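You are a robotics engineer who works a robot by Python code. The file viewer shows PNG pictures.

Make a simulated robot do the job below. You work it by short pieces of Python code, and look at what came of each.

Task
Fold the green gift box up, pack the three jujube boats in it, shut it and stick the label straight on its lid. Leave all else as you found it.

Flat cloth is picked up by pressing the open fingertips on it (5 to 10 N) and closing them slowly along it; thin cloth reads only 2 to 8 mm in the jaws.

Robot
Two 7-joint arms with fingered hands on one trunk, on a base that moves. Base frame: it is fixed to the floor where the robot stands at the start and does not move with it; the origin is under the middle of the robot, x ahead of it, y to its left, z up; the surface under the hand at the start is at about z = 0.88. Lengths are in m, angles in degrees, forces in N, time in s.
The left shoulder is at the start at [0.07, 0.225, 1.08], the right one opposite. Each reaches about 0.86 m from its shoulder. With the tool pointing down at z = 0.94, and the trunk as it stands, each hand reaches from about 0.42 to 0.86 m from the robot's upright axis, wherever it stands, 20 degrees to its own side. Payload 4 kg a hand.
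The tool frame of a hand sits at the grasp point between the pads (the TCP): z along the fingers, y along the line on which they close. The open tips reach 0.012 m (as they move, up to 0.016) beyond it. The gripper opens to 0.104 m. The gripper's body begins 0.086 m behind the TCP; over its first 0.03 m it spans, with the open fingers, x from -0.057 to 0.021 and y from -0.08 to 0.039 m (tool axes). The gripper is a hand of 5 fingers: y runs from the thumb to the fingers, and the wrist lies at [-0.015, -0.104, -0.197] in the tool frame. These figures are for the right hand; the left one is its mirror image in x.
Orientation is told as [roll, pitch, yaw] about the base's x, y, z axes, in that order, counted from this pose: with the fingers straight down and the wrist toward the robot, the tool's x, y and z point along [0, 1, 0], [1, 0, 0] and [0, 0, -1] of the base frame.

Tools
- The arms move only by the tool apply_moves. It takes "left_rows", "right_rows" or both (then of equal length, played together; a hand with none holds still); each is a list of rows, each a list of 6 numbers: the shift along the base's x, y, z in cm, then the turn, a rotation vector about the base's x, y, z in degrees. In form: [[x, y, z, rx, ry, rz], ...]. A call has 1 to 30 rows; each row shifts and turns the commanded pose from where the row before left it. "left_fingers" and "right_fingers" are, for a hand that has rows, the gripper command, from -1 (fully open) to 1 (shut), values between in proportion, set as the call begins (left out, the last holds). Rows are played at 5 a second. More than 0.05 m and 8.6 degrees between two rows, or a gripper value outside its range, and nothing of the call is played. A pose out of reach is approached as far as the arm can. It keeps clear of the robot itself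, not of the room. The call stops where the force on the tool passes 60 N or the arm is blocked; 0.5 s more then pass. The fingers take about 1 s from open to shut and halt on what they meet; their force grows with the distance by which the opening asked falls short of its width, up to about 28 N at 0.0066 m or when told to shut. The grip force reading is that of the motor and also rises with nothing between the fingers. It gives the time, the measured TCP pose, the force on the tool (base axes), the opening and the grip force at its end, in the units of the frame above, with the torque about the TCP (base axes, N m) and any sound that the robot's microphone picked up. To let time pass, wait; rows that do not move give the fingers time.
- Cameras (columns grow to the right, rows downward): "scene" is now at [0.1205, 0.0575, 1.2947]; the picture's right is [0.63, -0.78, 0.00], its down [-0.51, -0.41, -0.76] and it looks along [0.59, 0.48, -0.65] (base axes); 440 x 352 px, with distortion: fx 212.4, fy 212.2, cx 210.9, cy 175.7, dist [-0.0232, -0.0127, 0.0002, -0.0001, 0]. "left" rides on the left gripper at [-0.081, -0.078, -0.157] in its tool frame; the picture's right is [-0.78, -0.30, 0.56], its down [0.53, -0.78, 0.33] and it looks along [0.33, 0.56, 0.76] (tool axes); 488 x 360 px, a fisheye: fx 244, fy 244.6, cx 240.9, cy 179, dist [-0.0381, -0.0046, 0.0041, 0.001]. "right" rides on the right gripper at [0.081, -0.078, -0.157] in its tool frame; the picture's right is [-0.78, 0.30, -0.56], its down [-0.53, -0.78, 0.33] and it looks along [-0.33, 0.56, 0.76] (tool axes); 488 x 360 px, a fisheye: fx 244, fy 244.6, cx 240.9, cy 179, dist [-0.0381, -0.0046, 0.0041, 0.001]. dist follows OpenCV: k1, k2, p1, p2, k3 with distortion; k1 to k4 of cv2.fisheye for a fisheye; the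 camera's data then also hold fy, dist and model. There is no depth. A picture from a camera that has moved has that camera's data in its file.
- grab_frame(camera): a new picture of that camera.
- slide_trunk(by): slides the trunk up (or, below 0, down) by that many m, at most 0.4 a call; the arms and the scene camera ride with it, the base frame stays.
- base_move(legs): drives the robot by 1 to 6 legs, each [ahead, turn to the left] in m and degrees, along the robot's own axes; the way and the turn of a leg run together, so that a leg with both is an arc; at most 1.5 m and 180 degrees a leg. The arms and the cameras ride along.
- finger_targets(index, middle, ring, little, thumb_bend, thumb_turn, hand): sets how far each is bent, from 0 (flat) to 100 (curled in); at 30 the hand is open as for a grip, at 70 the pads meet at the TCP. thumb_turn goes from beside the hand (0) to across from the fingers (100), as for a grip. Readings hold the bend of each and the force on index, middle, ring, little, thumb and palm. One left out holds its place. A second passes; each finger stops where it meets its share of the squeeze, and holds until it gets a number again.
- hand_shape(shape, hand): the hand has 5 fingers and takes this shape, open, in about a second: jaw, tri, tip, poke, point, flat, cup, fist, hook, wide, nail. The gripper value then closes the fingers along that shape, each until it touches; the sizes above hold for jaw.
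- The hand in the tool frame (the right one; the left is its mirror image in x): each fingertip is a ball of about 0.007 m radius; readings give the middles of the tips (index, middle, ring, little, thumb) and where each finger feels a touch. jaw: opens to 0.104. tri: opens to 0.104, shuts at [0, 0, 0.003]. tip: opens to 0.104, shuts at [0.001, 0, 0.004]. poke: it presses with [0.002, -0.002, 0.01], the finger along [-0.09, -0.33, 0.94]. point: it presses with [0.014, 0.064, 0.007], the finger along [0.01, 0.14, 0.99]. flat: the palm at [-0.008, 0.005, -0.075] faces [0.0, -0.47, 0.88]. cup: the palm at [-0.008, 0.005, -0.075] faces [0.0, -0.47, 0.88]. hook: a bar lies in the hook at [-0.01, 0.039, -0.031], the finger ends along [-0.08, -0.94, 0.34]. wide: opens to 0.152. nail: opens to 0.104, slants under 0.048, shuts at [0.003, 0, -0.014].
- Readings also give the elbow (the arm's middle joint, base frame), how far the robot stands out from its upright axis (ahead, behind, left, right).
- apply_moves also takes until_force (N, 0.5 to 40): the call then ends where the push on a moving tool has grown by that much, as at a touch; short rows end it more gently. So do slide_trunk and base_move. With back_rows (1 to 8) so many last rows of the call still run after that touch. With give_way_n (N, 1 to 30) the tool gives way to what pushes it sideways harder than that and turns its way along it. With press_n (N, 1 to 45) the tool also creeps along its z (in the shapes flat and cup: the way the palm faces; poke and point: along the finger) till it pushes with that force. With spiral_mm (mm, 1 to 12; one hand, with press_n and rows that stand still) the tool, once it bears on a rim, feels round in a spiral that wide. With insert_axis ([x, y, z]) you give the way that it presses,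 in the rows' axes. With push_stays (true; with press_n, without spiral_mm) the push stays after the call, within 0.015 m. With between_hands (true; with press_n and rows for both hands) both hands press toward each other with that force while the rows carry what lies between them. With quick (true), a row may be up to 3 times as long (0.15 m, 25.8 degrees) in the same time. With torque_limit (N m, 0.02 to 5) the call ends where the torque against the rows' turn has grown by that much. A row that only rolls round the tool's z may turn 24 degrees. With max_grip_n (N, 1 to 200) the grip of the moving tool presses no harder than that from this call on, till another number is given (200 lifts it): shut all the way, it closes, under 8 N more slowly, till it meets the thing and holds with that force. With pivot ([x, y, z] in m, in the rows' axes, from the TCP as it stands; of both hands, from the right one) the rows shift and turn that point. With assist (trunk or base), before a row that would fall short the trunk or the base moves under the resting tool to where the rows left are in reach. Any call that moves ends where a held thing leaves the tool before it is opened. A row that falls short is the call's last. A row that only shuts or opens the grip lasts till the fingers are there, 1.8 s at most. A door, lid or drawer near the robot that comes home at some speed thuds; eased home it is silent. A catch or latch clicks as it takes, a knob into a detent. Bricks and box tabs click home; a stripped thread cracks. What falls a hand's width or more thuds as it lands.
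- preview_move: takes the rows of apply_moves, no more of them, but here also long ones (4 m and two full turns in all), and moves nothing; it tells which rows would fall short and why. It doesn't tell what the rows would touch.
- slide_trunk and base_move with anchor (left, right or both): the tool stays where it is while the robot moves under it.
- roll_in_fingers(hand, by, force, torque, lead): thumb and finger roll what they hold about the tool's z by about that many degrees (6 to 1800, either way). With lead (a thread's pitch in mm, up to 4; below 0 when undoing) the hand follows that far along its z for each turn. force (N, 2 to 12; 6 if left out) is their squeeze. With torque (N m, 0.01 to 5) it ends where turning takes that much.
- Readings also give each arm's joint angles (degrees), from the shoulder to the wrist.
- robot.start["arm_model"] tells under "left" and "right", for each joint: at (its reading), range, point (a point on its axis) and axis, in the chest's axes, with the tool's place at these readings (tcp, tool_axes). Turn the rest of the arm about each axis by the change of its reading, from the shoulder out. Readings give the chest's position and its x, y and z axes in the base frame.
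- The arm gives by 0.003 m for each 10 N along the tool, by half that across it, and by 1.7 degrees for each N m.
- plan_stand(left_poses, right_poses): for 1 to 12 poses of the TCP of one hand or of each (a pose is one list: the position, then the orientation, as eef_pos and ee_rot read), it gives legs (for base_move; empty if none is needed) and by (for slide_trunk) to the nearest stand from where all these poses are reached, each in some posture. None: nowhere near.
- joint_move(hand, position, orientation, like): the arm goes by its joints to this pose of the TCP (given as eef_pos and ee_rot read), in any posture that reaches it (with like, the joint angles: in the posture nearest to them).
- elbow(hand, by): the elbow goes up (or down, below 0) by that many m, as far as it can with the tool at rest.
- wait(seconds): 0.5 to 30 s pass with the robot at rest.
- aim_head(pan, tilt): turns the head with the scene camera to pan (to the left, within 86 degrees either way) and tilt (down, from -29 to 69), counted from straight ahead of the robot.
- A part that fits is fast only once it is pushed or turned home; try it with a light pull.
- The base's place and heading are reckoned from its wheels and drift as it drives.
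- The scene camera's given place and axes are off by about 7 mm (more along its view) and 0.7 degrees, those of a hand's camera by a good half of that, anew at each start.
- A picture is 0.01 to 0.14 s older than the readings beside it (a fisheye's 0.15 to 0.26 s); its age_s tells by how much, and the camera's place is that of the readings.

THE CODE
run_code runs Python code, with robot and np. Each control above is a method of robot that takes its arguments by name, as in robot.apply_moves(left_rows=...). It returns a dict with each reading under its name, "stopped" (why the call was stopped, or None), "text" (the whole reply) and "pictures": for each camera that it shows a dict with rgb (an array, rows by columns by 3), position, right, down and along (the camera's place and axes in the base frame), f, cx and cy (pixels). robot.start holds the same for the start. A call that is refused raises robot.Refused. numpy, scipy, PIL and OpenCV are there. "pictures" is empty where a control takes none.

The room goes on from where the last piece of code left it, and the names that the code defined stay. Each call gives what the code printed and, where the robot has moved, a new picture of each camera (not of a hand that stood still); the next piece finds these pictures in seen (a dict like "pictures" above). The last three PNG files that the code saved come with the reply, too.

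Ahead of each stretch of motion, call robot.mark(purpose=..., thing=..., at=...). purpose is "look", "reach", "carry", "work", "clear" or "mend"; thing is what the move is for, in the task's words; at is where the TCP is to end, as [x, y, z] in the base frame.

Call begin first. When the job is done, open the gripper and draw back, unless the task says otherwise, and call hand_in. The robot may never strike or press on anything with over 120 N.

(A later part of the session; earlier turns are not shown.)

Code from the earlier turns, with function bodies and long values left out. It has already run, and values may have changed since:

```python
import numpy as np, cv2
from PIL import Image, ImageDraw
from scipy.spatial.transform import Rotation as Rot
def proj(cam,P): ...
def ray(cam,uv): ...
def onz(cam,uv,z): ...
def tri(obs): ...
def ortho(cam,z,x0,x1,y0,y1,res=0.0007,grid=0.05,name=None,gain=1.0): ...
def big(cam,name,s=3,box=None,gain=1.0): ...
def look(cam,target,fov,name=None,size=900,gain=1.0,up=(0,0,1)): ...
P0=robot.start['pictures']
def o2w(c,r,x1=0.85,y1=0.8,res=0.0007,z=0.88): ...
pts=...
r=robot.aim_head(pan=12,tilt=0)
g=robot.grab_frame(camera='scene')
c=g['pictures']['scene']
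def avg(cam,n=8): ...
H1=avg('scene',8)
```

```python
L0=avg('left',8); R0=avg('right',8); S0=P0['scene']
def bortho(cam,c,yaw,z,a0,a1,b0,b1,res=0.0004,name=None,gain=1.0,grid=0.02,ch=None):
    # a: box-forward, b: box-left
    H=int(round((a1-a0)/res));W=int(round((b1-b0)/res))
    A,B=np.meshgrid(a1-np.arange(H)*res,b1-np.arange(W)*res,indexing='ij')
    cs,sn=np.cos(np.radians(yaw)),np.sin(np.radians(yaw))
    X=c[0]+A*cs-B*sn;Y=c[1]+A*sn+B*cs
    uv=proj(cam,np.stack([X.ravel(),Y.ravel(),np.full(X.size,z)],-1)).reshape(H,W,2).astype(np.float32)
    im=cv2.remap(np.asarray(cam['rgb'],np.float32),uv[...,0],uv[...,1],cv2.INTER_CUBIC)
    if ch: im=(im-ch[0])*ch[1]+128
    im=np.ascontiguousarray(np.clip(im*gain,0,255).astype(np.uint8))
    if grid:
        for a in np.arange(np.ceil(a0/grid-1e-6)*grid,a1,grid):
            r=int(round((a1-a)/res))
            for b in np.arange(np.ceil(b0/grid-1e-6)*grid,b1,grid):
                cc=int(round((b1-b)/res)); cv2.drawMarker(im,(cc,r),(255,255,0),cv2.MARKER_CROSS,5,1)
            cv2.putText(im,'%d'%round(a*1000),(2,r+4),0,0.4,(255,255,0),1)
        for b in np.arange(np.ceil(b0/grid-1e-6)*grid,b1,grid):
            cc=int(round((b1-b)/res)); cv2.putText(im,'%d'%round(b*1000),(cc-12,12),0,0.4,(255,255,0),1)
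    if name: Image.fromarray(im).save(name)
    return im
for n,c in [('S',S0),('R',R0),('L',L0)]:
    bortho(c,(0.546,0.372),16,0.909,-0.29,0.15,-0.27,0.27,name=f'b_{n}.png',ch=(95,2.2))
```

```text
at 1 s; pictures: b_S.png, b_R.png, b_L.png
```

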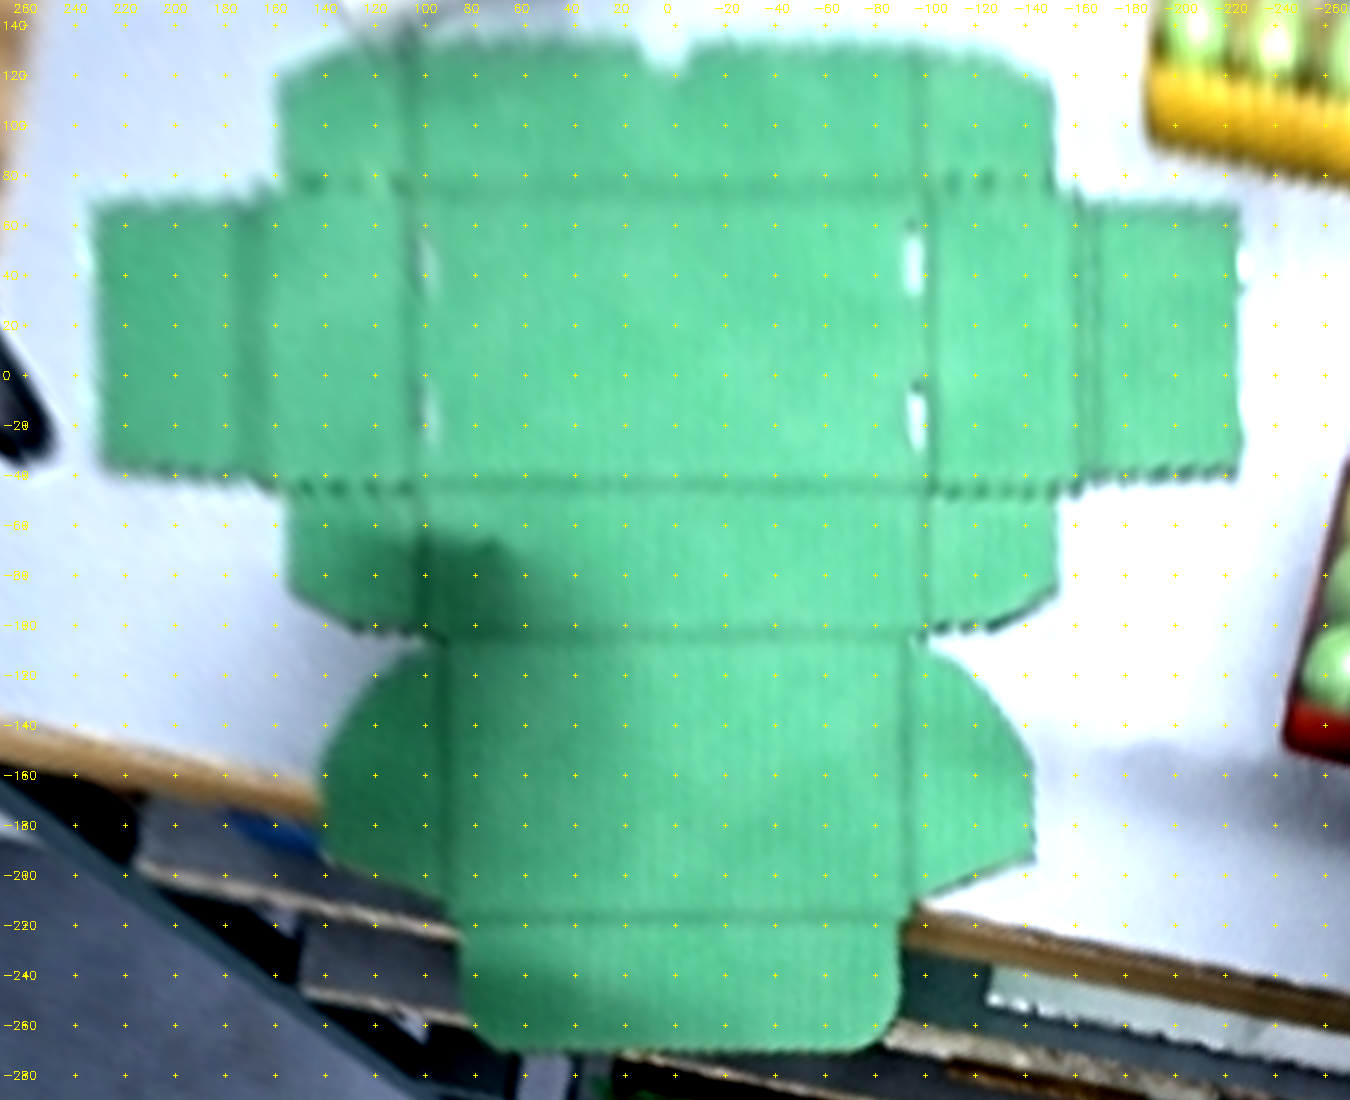

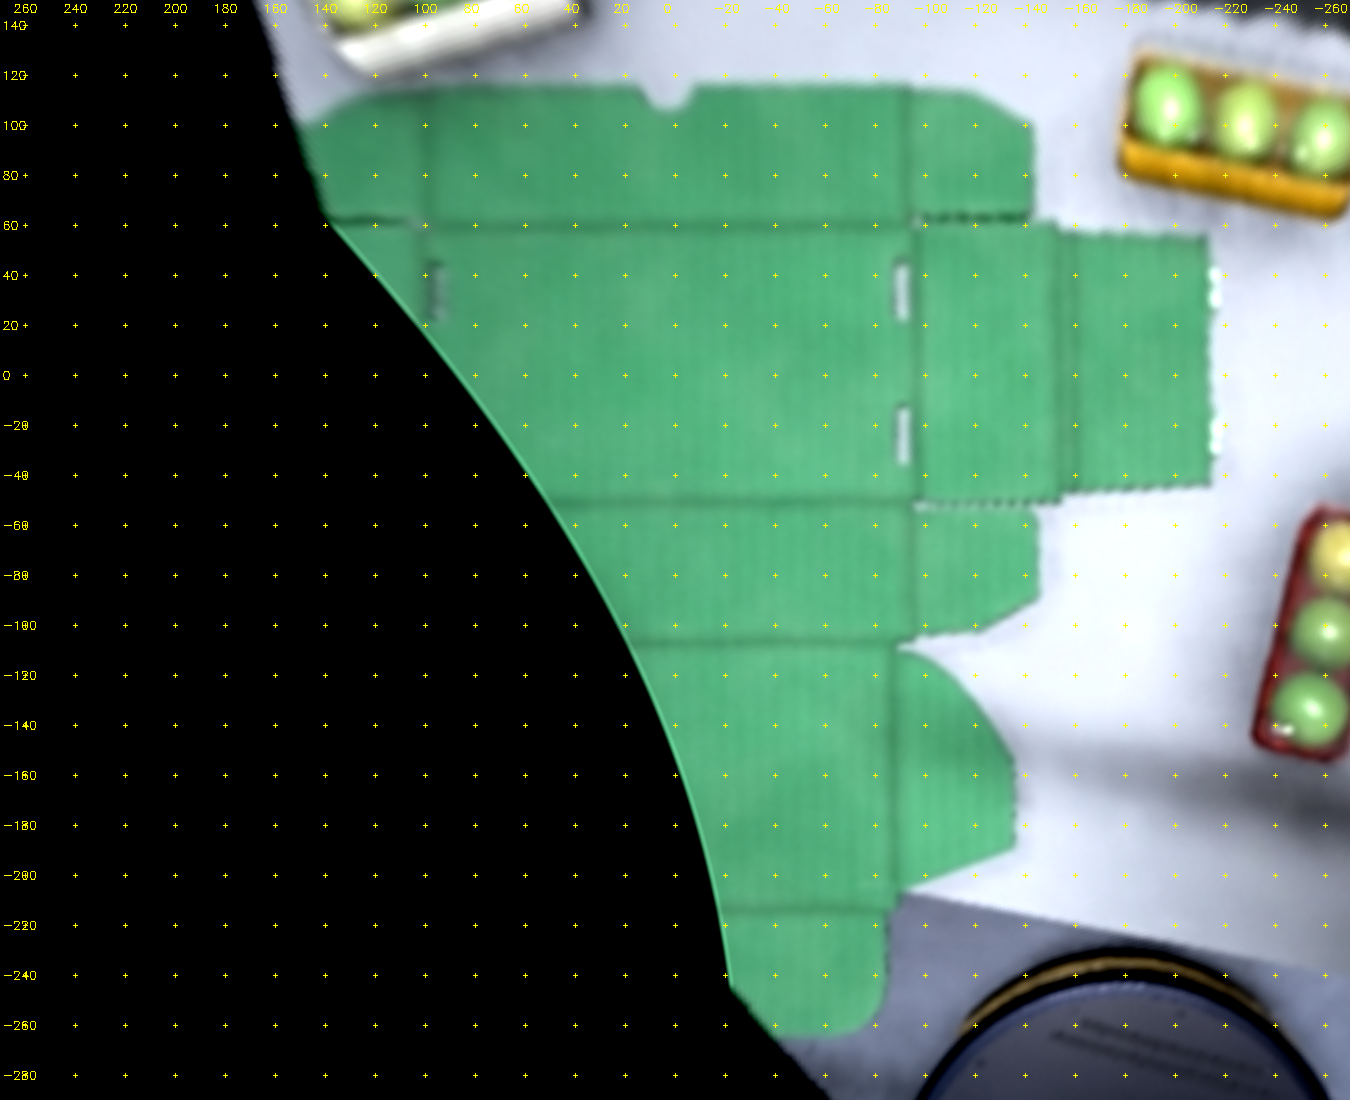

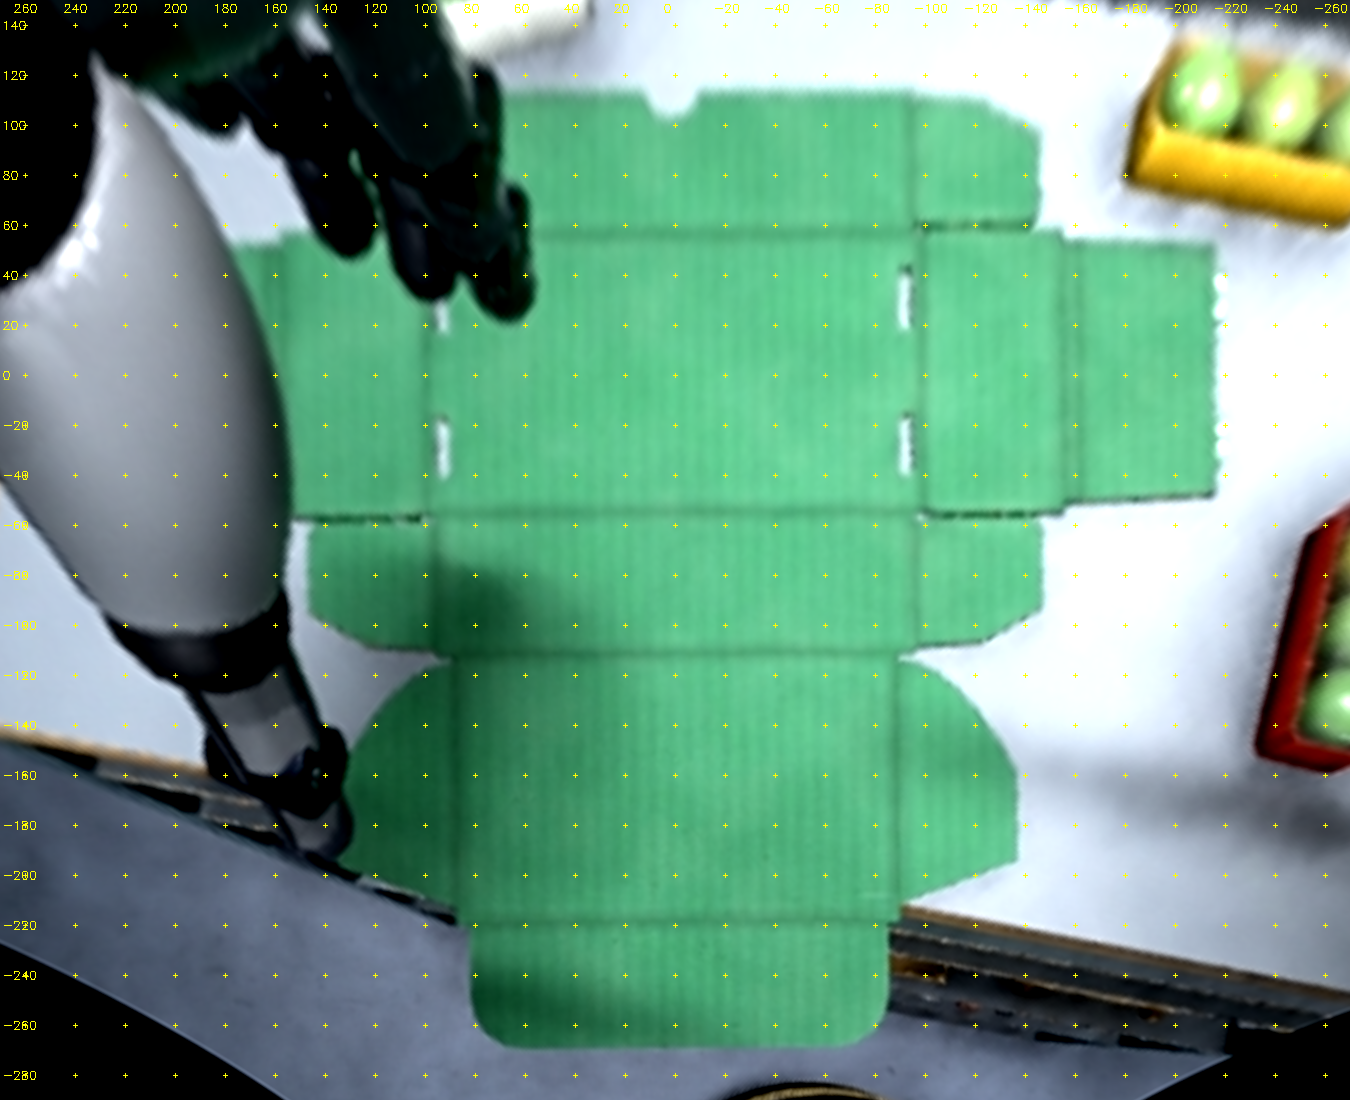

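```python
h2=r'''
from scipy.optimize import least_squares
AM=robot.start['arm_model']
R0T=np.array([[0,1,0],[1,0,0],[0,0,-1.]]).T
def rot(axis,deg): 
    return Rot.from_rotvec(np.radians(deg)*np.asarray(axis,float)/np.linalg.norm(axis)).as_matrix()
def rpy2R(rpy): return Rot.from_euler('xyz',rpy,degrees=True).as_matrix()@R0T
def R2rpy(R): return Rot.from_matrix(R@R0T.T).as_euler('xyz',degrees=True)
def fk(h,q):
    m=AM[h]; R=np.eye(3); t=np.zeros(3); pts=[]
    for i in range(7):
        p=np.array(m['point'][i]); pts.append(R@p+t)
        Ri=rot(m['axis'][i],q[i]-m['at'][i])
        t=t+R@(p-Ri@p); R=R@Ri
    return R@np.array(m['tcp'])+t, R@np.array(m['tool_axes']).T, np.array(pts)
def ik(h,p,R,q0,w=0.002):
    rg=np.array(AM[h]['range']); mid=rg.mean(1); half=(rg[:,1]-rg[:,0])/2
    def f(q):
        pp,RR,_=fk(h,q)
        return np.r_[(pp-p)*10,Rot.from_matrix(RR@R.T).as_rotvec(),w*((q-mid)/half)**3*5]
    s=least_squares(f,np.clip(q0,rg[:,0]+1,rg[:,1]-1),bounds=(rg[:,0],rg[:,1]))
    e=f(s.x); return s.x,np.linalg.norm(e[:3])/10,np.degrees(np.linalg.norm(e[3:6])),np.min(np.minimum(s.x-rg[:,0],rg[:,1]-s.x))
'''
open('helpers2.py','w').write(h2); exec(h2)
ZT=0.906
def test(h,a,b,z,yaw,D,tz,q0=None,pitch=0,roll=0):
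    p=np.array([D+a,b,ZT+z-1.08-tz]); R=rot([0,0,1],yaw)@rot([0,1,0],pitch)@rot([1,0,0],roll)@R0T
    q,ep,er,mg=ik(h,p,R,AM[h]['at'] if q0 is None else q0)
    return q.round(0),round(ep,4),round(er,1),round(mg),(fk(h,q)[2][3]+[0,0,1.08+tz]).round(2)
for tz in (0.1,0.25):
  for D in (0.5,):
    print('tz',tz,'D',D)
    for h,a,b,z,yaw in [('right',0.1,-0.05,0.01,0),('right',0,-0.1,0.03,90),('right',0,-0.24,0.01,90),('right',0,-0.1,0.15,90),('right',-0.2,-0.1,0.0,45),('right',0,-0.2,0.01,-45),('left',0,0.05,0.01,-90),('left',0,0.24,0.01,-90),('left',0.05,0.15,0.01,0)]:
        print(h,a,b,z,yaw,test(h,a,b,z,yaw,D,tz))
```

```text
tz 0.1 D 0.5
right 0.1 -0.05 0.01 0 (array([  92.,   24., -105.,   96., -127.,   68.,  -97.]), np.float64(0.0), np.float64(0.0), 37, array([ 0.38, -0.34,  1.19]))
right 0 -0.1 0.03 90 (array([ 125.,   32., -147.,  117., -103.,    7., -172.]), np.float64(0.0075), np.float64(20.2), 0, array([ 0.31, -0.39,  1.33]))
right 0 -0.24 0.01 90 (array([ 123.,   56., -147.,  122., -121.,   22., -172.]), np.float64(0.0146), np.float64(32.2), 0, array([ 0.24, -0.49,  1.27]))
right 0 -0.1 0.15 90 (array([ 144.,   34., -147.,  123.,  -91.,   11., -172.]), np.float64(0.0109), np.float64(28.4), 0, array([ 0.25, -0.4 ,  1.4 ]))
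right -0.2 -0.1 0.0 45 (array([  49.,   54.,  -65.,  144., -122.,   74., -145.]), np.float64(0.0102), np.float64(11.9), 0, array([ 0.23, -0.48,  1.05]))
right 0 -0.2 0.01 -45 (array([ 102.,   38., -117.,  118., -121.,   90.,  -51.]), np.float64(0.0), np.float64(0.0), 25, array([ 0.34, -0.41,  1.23]))
left 0 0.05 0.01 -90 (array([ 67.,  36., -71.,  97.,  93., -67., -36.]), np.float64(0.0), np.float64(0.0), 47, array([0.33, 0.4 , 1.08]))
left 0 0.24 0.01 -90 (array([ 62.,  58., -63.,  94., 107., -74., -61.]), np.float64(0.0), np.float64(0.0), 41, array([0.24, 0.49, 1.1 ]))
left 0.05 0.15 0.01 0 (array([ 76.,  45., -85., 113.,  44., -76.,  72.]), np.float64(0.0), np.float64(0.0), 31, array([0.31, 0.44, 1.12]))
tz 0.25 D 0.5
right 0.1 -0.05 0.01 0 (array([  75.,   20., -108.,   84., -144.,   58.,  -92.]), np.float64(0.0), np.float64(0.0), 20, array([ 0.37, -0.32,  1.24]))
right 0 -0.1 0.03 90 (array([  99.,   28., -147.,   91., -164.,  -20., -122.]), np.float64(0.0021), np.float64(7.7), 0, array([ 0.37, -0.37,  1.36]))
right 0 -0.24 0.01 90 (array([  94.,   47., -147.,   84., -164.,  -34., -138.]), np.float64(0.0063), np.float64(15.6), 0, array([ 0.31, -0.46,  1.33]))
right 0 -0.1 0.15 90 (array([ 121.,   31., -147.,  115., -106.,    6., -172.]), np.float64(0.0068), np.float64(18.6), 0, array([ 0.33, -0.39,  1.46]))
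right -0.2 -0.1 0.0 45 (array([   4.,   49.,  -54.,  135., -164.,   59., -156.]), np.float64(0.0), np.float64(0.0), 0, array([ 0.1 , -0.46,  1.1 ]))
right 0 -0.2 0.01 -45 (array([  79.,   34., -117.,  106., -140.,   85.,  -47.]), np.float64(0.0), np.float64(0.0), 24, array([ 0.35, -0.4 ,  1.27]))
left 0 0.05 0.01 -90 (array([ 49.,  30., -66.,  85.,  83., -61., -50.]), np.float64(0.0), np.float64(0.0), 53, array([0.3 , 0.37, 1.14]))
left 0 0.24 0.01 -90 (array([ 42.,  49., -55.,  82.,  97., -68., -74.]), np.float64(0.0), np.float64(0.0), 47, array([0.23, 0.46, 1.17]))
left 0.05 0.15 0.01 0 (array([ 43.,  38., -67., 101.,  21., -69.,  63.]), np.float64(0.0), np.float64(0.0), 43, array([0.26, 0.41, 1.14]))
at 1 s; pictures: none, as the robot has not moved
```

```python
T=lambda *o:print(*[np.round(x,4) for x in tri([(c,np.array(uv)/3-1/3) for c,uv in o])])
print('shelf left front top'); T((S0,(750,103)),(L0,(376,14)),(H1,(362,693)))
print('shelf left front bottom'); T((S0,(750,121)),(L0,(388,29)),(H1,(362,708)))
print('label near-left'); T((S0,(1091,504)),(R0,(716,524)),(H1,(763,1026)))
print('label near-right'); T((S0,(1176,535)),(R0,(801,581)),(H1,(843,1037)))
print('label far-left'); T((S0,(1107,461)),(R0,(757,423)),(H1,(762,958)))
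print('label far-right'); T((S0,(1188,484)),(H1,(833,965)))
print('disp top near-left'); T((S0,(1022,548)),(R0,(635,597)),(L0,(1170,30)))
print('disp bottom near-left'); T((S0,(1002,593)),(R0,(581,624)),(L0,(1192,115)))
print('table near-left corner'); T((S0,(309,467)),(L0,(541,980)))
for uv in [(125,45),(400,185),(700,370)]: print('table back edge',onz(R0,np.array(uv)/3,0.906).round(3))
for uv in [(135,815),(400,945),(897,1035)]: print('table front edge',onz(R0,np.array(uv)/3,0.906).round(3))
big(L0,'z1.png',10,box=(180,120,300,320),gain=2.2)
big(R0,'z2.png',8,box=(180,120,330,320),gain=2.0)
big(S0,'z3.png',10,box=(320,60,440,165),gain=1.8)
```

```text
shelf left front top
[0.6719 0.3846 1.2119] [0.0091 0.009  0.0047]
shelf left front bottom
[0.674  0.386  1.1989] [0.0093 0.0067 0.0051]
label near-left
[0.6512 0.0262 0.9741] [0.0099 0.0105 0.005 ]
label near-right
[ 0.6536 -0.0353  0.9725] [0.01   0.0097 0.0049]
label far-left
[0.7312 0.0269 0.9744] [0.0085 0.0095 0.003 ]
label far-right
[ 0.6686 -0.0302  1.0171] [0.0021 0.0021]
disp top near-left
[0.5877 0.0547 0.9667] [0.0036 0.0048 0.0033]
disp bottom near-left
[0.5859 0.0557 0.91  ] [0.0093 0.0077 0.004 ]
table near-left corner
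[0.3275 0.6585 0.9102] [0.0036 0.0036]
table back edge [0.754 0.623 0.906]
table back edge [0.78  0.32  0.906]
table back edge [0.801 0.063 0.906]
table front edge [0.374 0.224 0.906]
table front edge [0.385 0.082 0.906]
table front edge [ 0.418 -0.262  0.906]
at 1 s; pictures: z1.png, z2.png, z3.png
```

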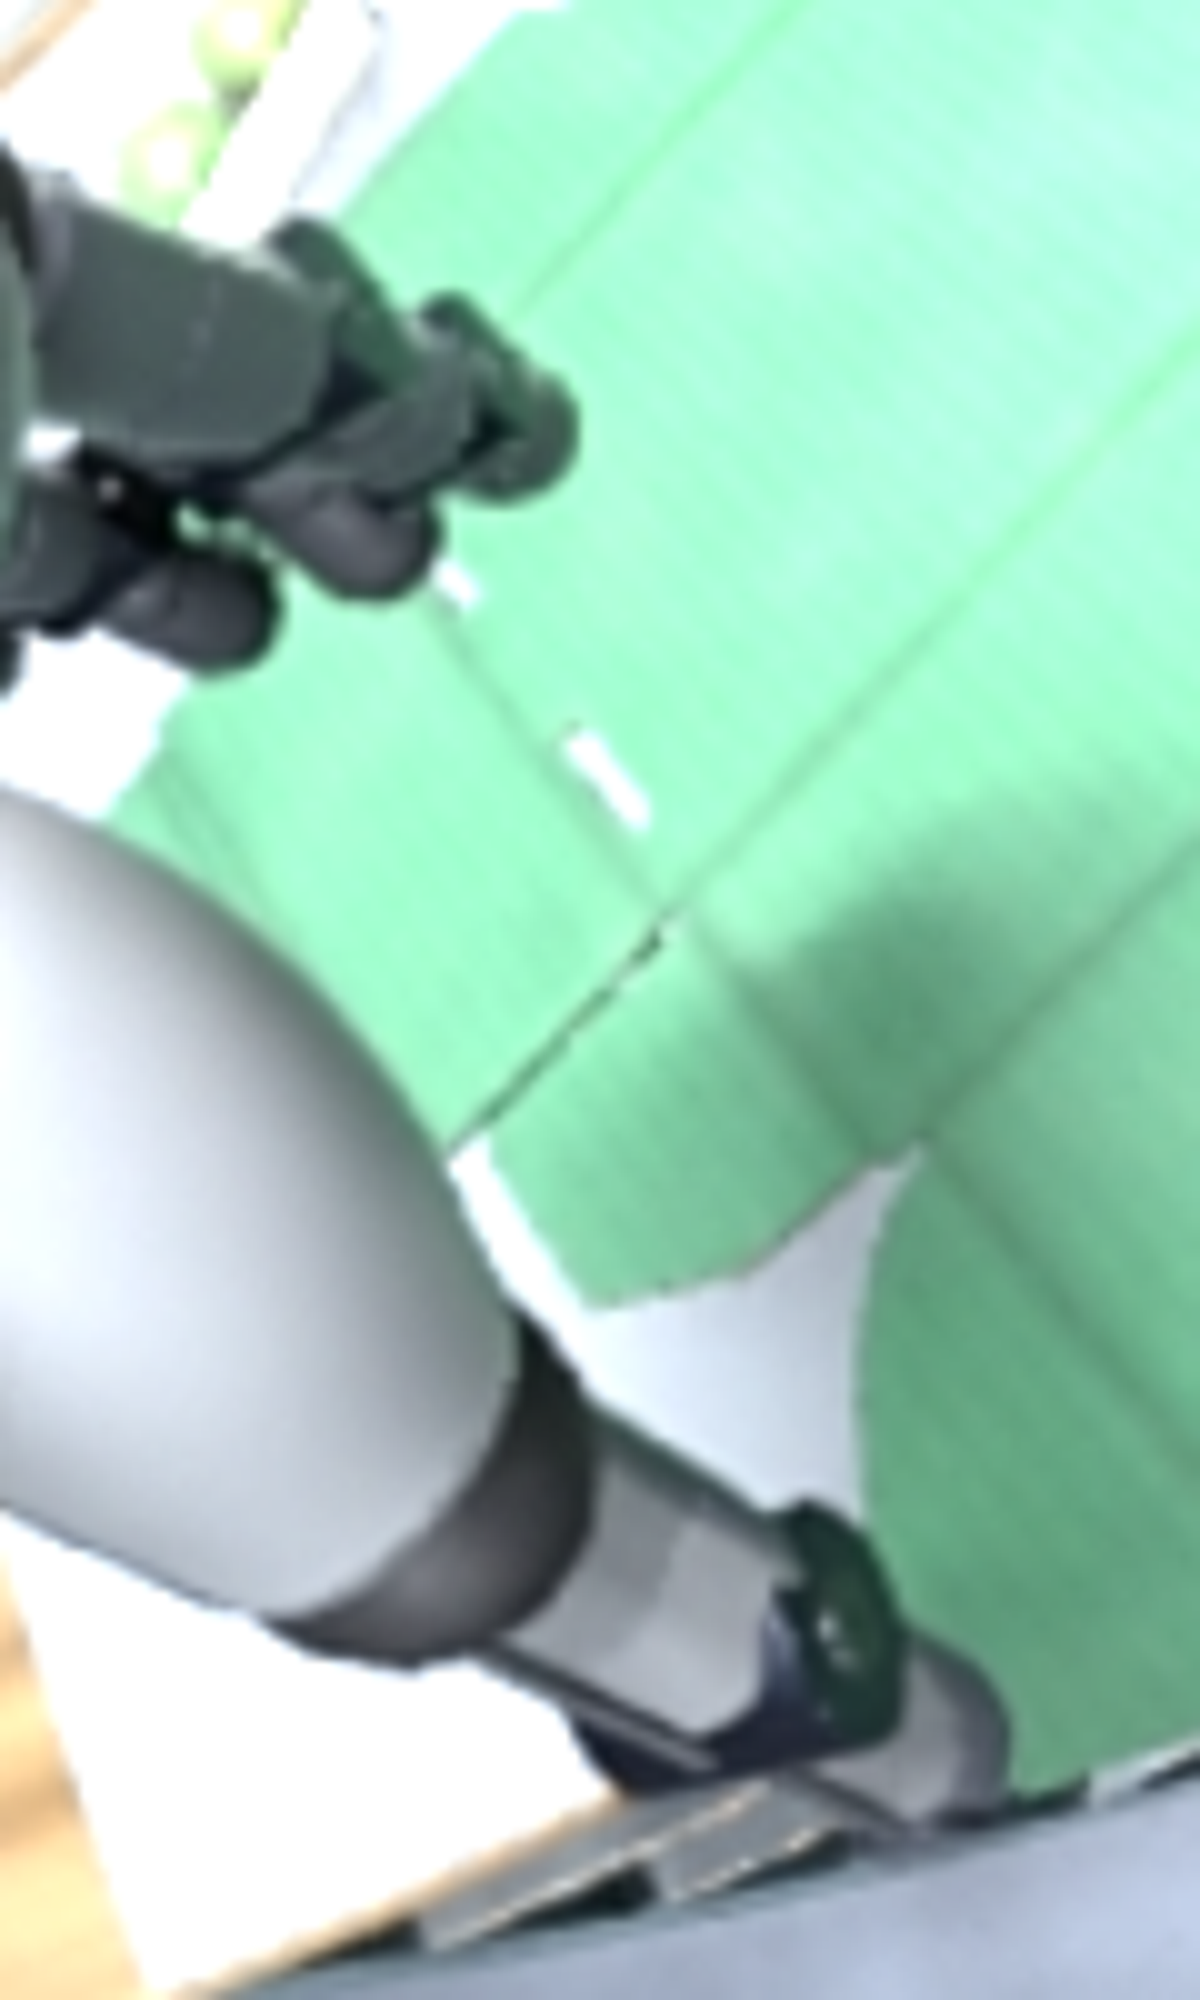

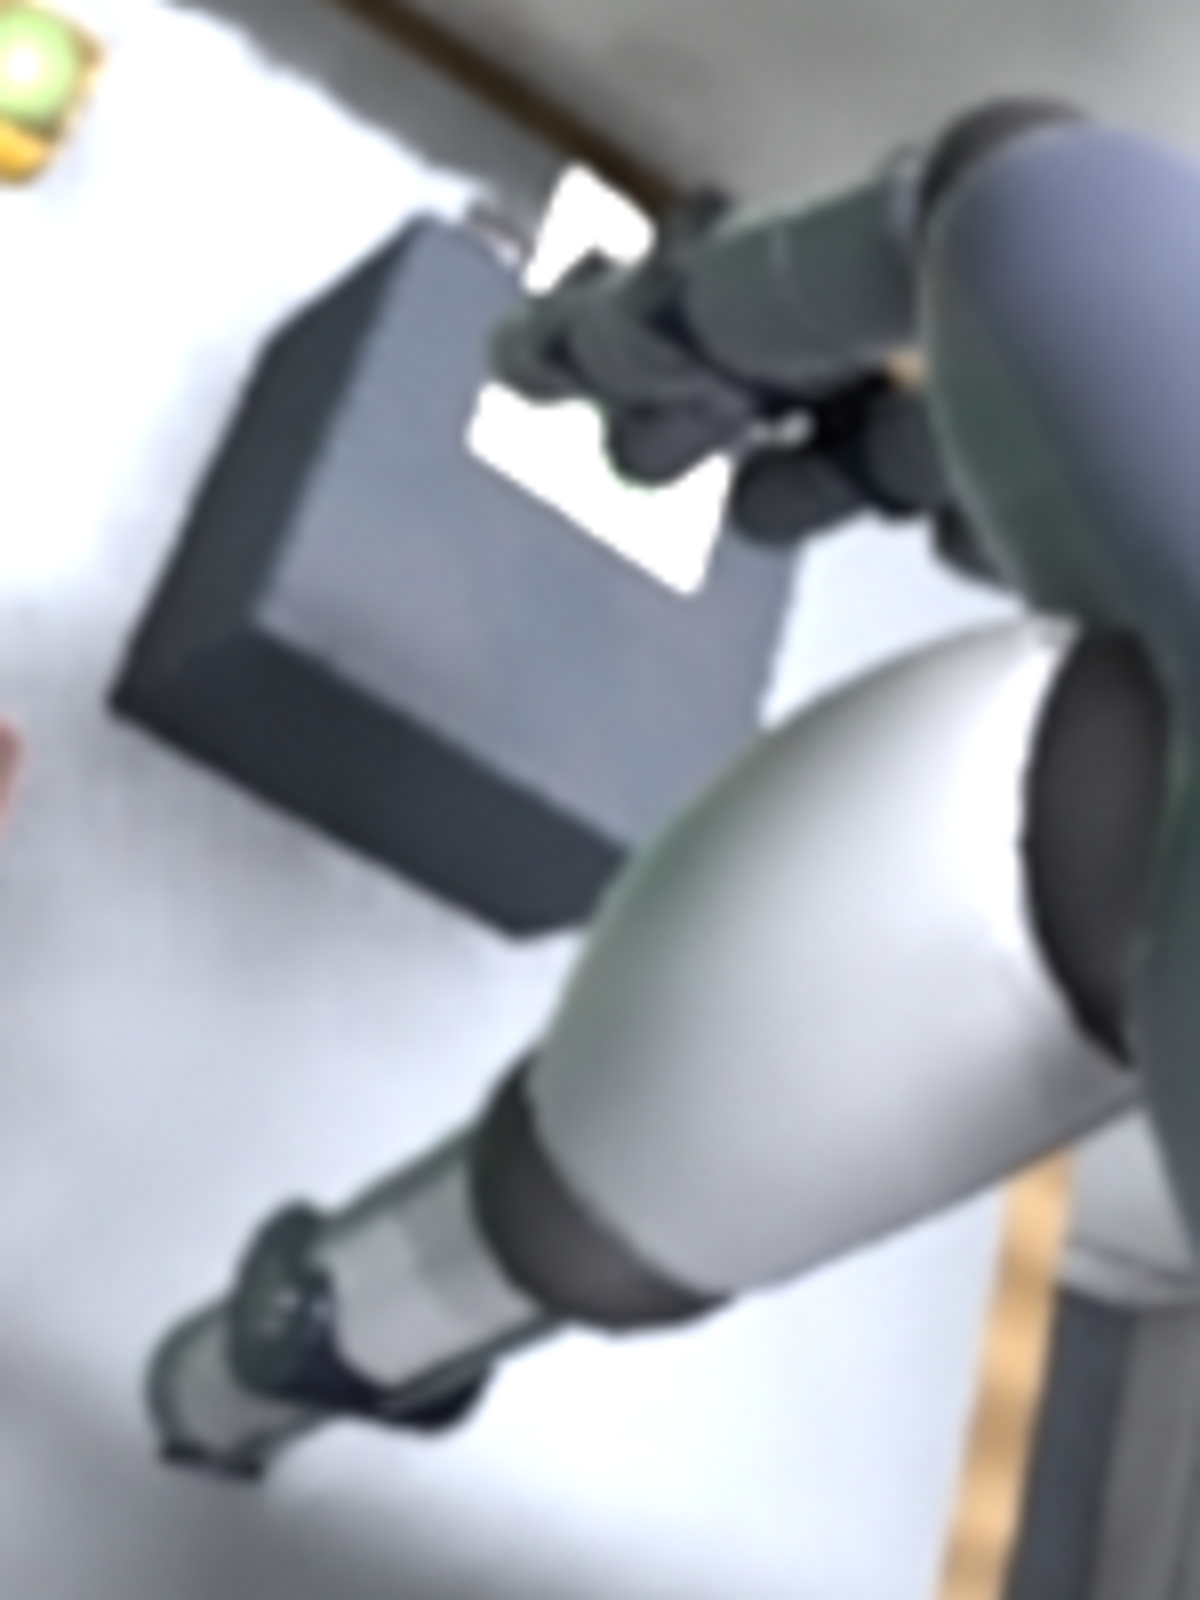

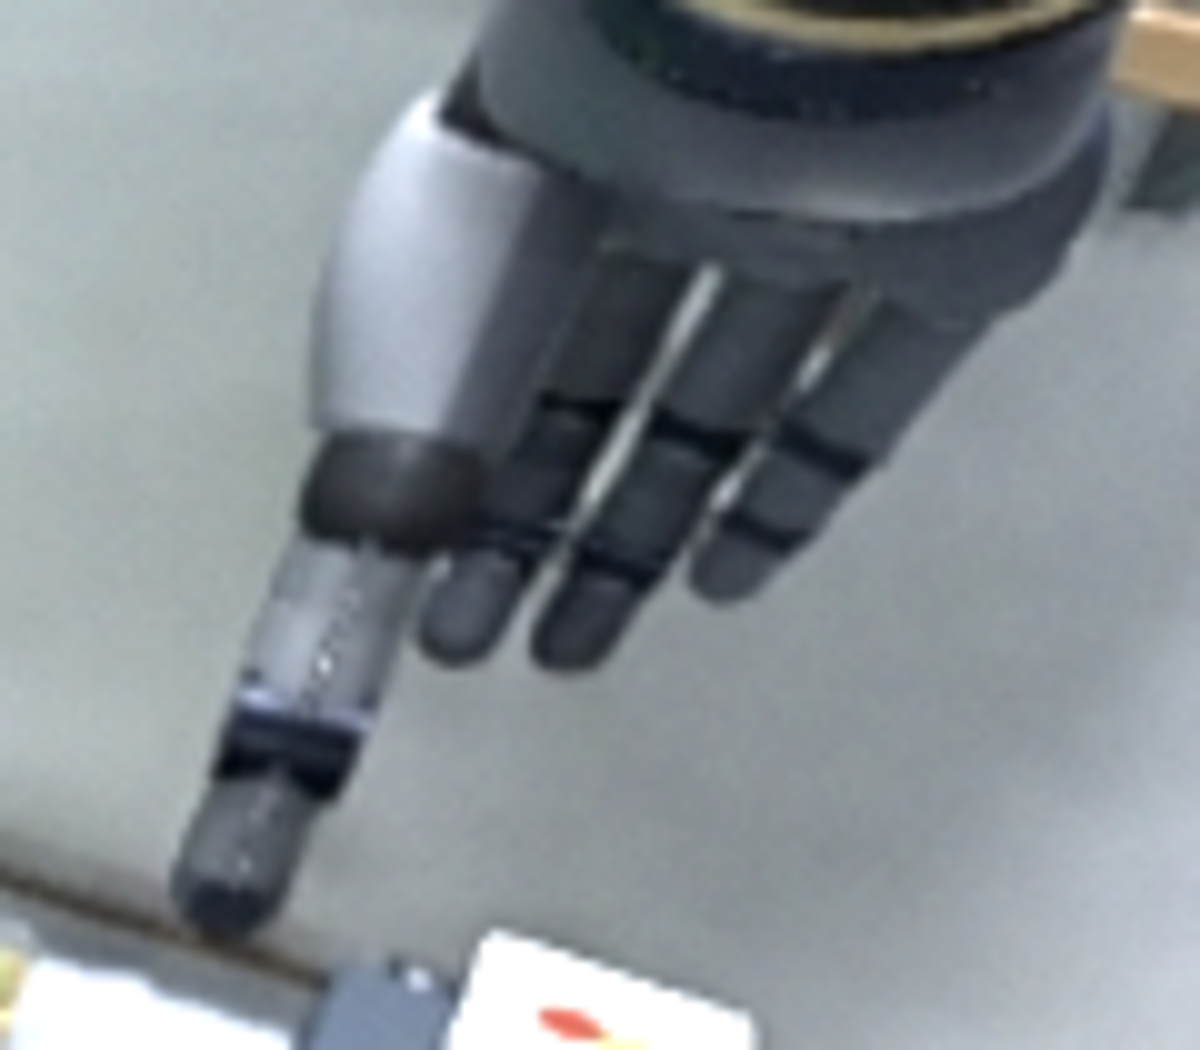

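```python
robot.mark(purpose="look",thing="free room for driving to the green gift box",at=[0.5024,0.0786,1.1119])
r=robot.aim_head(pan=86,tilt=25)
c=robot.grab_frame(camera='scene')['pictures']['scene']; big(c,'h1.png',3,gain=1.3)
print(onz(S0,(183/3,520/3),0))
for tz in (0.2,):
  for D in (0.52,):
    for h,a,b,z,yaw in [('right',0.1,-0.05,0.01,0),('right',0,-0.1,0.03,90),('right',0,-0.24,0.01,90),('right',0,-0.1,0.15,90),('right',-0.2,-0.1,0.0,45),('right',0,-0.2,0.01,-45),('right',0.1,-0.15,0.01,120),('right',-0.1,-0.15,0.01,0)]:
        print(h,a,b,z,yaw,test(h,a,b,z,yaw,D,tz,q0=[50,35,-66,90,60,-65,20]))
```

```text
[0.40157163 2.14148183 0.        ]
right 0.1 -0.05 0.01 0 (array([ 61.,  21., -78.,  84.,  30., -71.,  67.]), np.float64(0.0), np.float64(0.0), 44, array([ 0.35, -0.33,  1.13]))
right 0 -0.1 0.03 90 (array([ 57.,  37., -66.,  88.,  92., -66., -51.]), np.float64(0.0), np.float64(0.0), 49, array([ 0.3 , -0.41,  1.14]))
right 0 -0.24 0.01 90 (array([ 50.,  50., -59.,  82., 101., -71., -71.]), np.float64(0.0), np.float64(0.0), 44, array([ 0.25, -0.47,  1.14]))
right 0 -0.1 0.15 90 (array([ 72.,  41., -69.,  94., 101., -71., -42.]), np.float64(0.0), np.float64(0.0), 44, array([ 0.32, -0.43,  1.21]))
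right -0.2 -0.1 0.0 45 (array([ 23.,  54., -65., 139.,  23., -63.,  33.]), np.float64(0.0), np.float64(0.0), 5, array([ 0.16, -0.48,  1.09]))
right 0 -0.2 0.01 -45 (array([ 71.,  39., -97., 107.,  37., -95., 119.]), np.float64(0.0), np.float64(0.0), 20, array([ 0.32, -0.42,  1.19]))
right 0.1 -0.15 0.01 120 (array([  71.,    9.,  -66.,   20.,   98.,  -94., -114.]), np.float64(0.0), np.float64(0.0), 18, array([ 0.38, -0.26,  1.18]))
right -0.1 -0.15 0.01 0 (array([ 43.,  50., -76., 131.,  17., -84.,  79.]), np.float64(0.0), np.float64(0.0), 13, array([ 0.23, -0.46,  1.12]))
at 3 s; pictures: scene, h1.png
```

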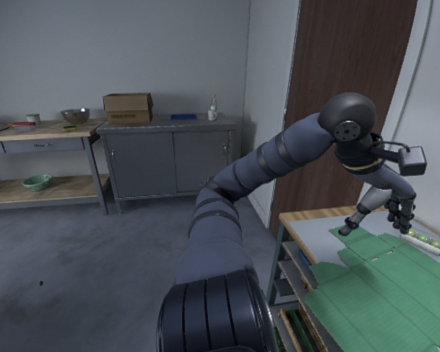

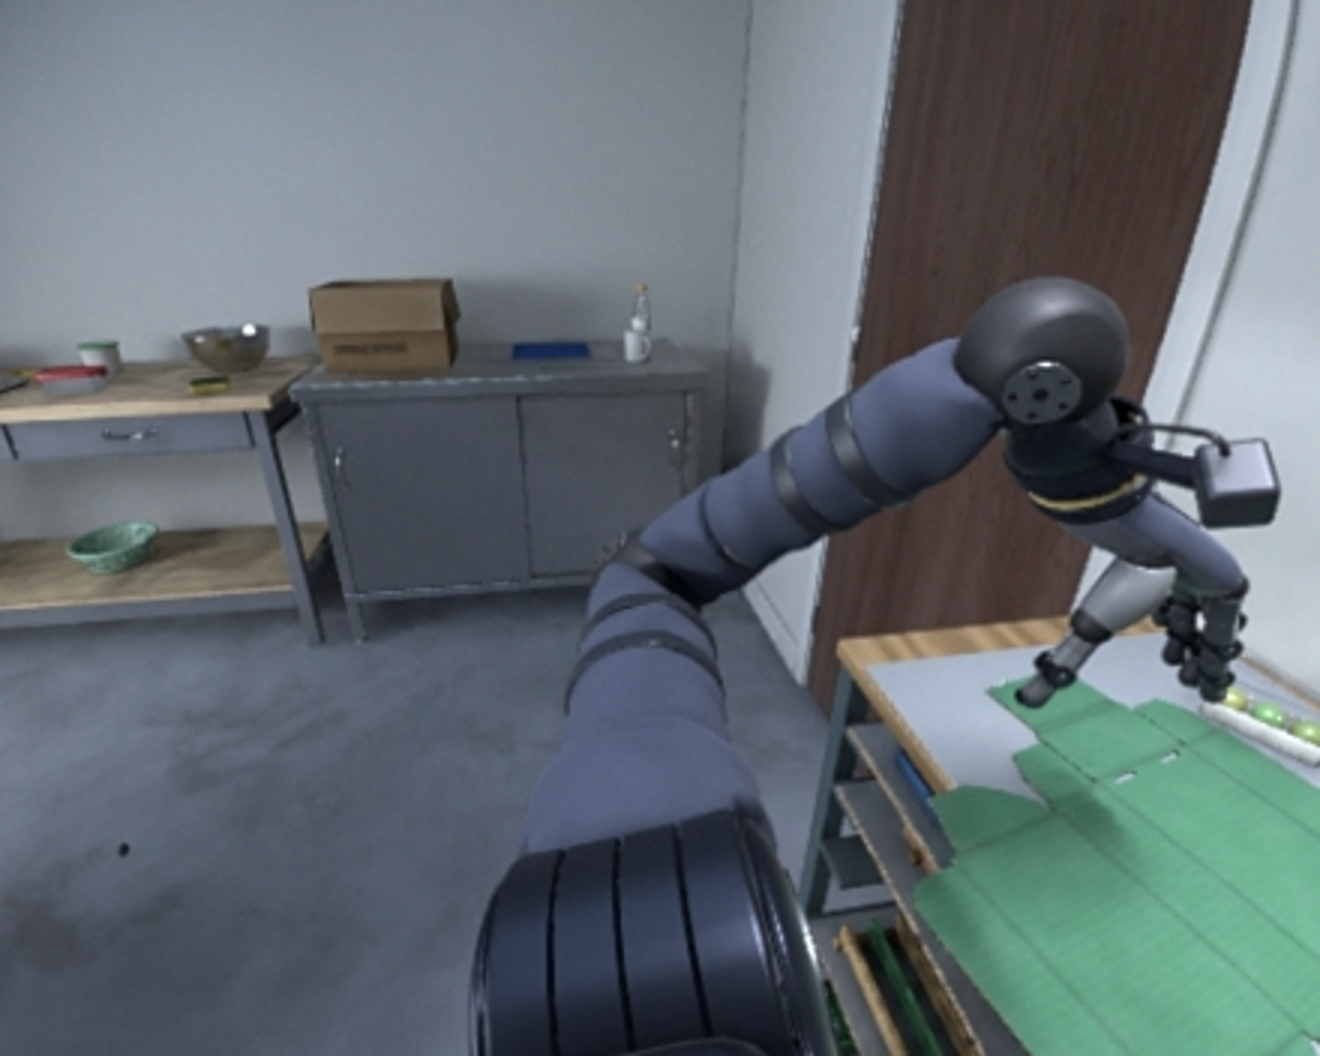

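```python
S1=c
def show(r,hands=('left','right')):
    print('t',r.get('t'),'stopped',r.get('stopped'))
    for h in hands:
        print(h,'pos',r[h+'_eef_pos'],'rot',r[h+'_ee_rot'],'F',r[h+'_ft_force'],'gap',r[h+'_finger_gap'],r[h+'_shape'],'bend',r[h+'_bend'],'ff',r[h+'_finger forces'])
    ex=[l for l in r['text'].split('\n') if not any(l.startswith(p) for p in ('t:','left_','right_','trunk travel','robot x','stands out','chest','head pan'))]
    if ex: print('  |',' | '.join(ex))
robot.mark(purpose="reach",thing="green gift box",at=[0.51,0.44,1.31])
r=robot.slide_trunk(by=0.2)
r=robot.aim_head(pan=0,tilt=44)
r=robot.base_move(legs=[[0,79],[0.236,0],[0,-62.7]])
print(r['text'])
```

```text
t: 16.4
left_eef_pos: [0.2849, 0.7218, 1.2557]
left_ee_rot: [0.0, 0.1, 17.7]
left_ft_force: [0.4, 0.0, -0.3]
left_torque: [0.0, 0.01, 0.03]
left_finger_gap: 0.1034
left_gripper_force: 0.1
left_shape: jaw
left_bend: [30.0, 30.0, 30.0, 30.0, 30.0, 97.0]
left_finger forces: [0.0, 0.1, 0.0, 0.0, 0.1, 0.1]
left_fingertips: [[-0.006, 0.0578, 0.0028], [0.0097, 0.0589, 0.0032], [0.0284, 0.0594, -0.0002], [0.0424, 0.0569, -0.0188], [0.0001, -0.0587, 0.0018]]
left_joint angles: [14.6, 80.8, 31.6, 127.3, 88.6, -102.3, 33.0]
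left_elbow: [-0.0287, 0.7914, 1.2464]
right_eef_pos: [0.5015, 0.4613, 1.3119]
right_ee_rot: [-0.1, 0.0, 17.6]
right_ft_force: [-0.1, 1.0, -0.8]
right_torque: [-0.01, 0.02, 0.02]
right_finger_gap: 0.1035
right_gripper_force: 0.1
right_shape: jaw
right_bend: [30.0, 30.0, 30.0, 30.0, 30.0, 97.0]
right_finger forces: [0.0, 0.0, 0.0, 0.0, 0.1, 0.0]
right_fingertips: [[0.0064, 0.0583, 0.0023], [-0.0115, 0.0582, 0.004], [-0.0279, 0.0591, -0.0002], [-0.0432, 0.057, -0.019], [0.0001, -0.0593, 0.0016]]
right_joint angles: [115.8, 5.3, -78.7, 86.7, -101.8, 99.4, -100.7]
right_elbow: [0.4663, 0.1245, 1.4248]
trunk travel left (down, up): [-0.774, 0.166]
robot x, y, heading: [0.0491, 0.2364, 17.8]
stands out: [0.579, 0.27, 0.625, 0.308]
chest position: [0.0454, 0.237, 1.279]
chest axes: [[0.9532, 0.3025, 0.0], [-0.3025, 0.9532, -0.0009], [-0.0003, 0.0008, 1.0]]
head pan, tilt: [0.1, 44.0]
at 16 s; pictures: scene, right, left
```

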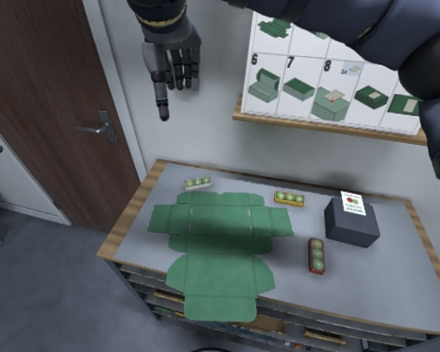

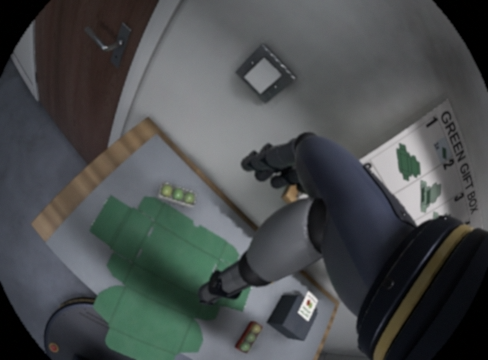

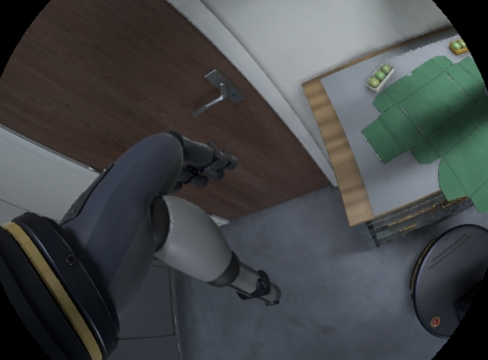

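```python
S2=avg('scene',8); R2=avg('right',6); L2=avg('left',6)
tg=S2['position']+ray(S2,(335,85))
v=look(S2,tg,45,'sheet.png',size=1200,gain=1.1)
bortho(S2,(0.546,0.372),16,0.906,-0.29,0.2,-0.33,0.27,res=0.0005,name='b_S.png',ch=(95,2.0))
bortho(R2,(0.546,0.372),16,0.906,-0.29,0.2,-0.33,0.27,res=0.0005,name='b_R.png',ch=(95,2.0))
```

```text
at 16 s; pictures: sheet.png, b_S.png, b_R.png
```

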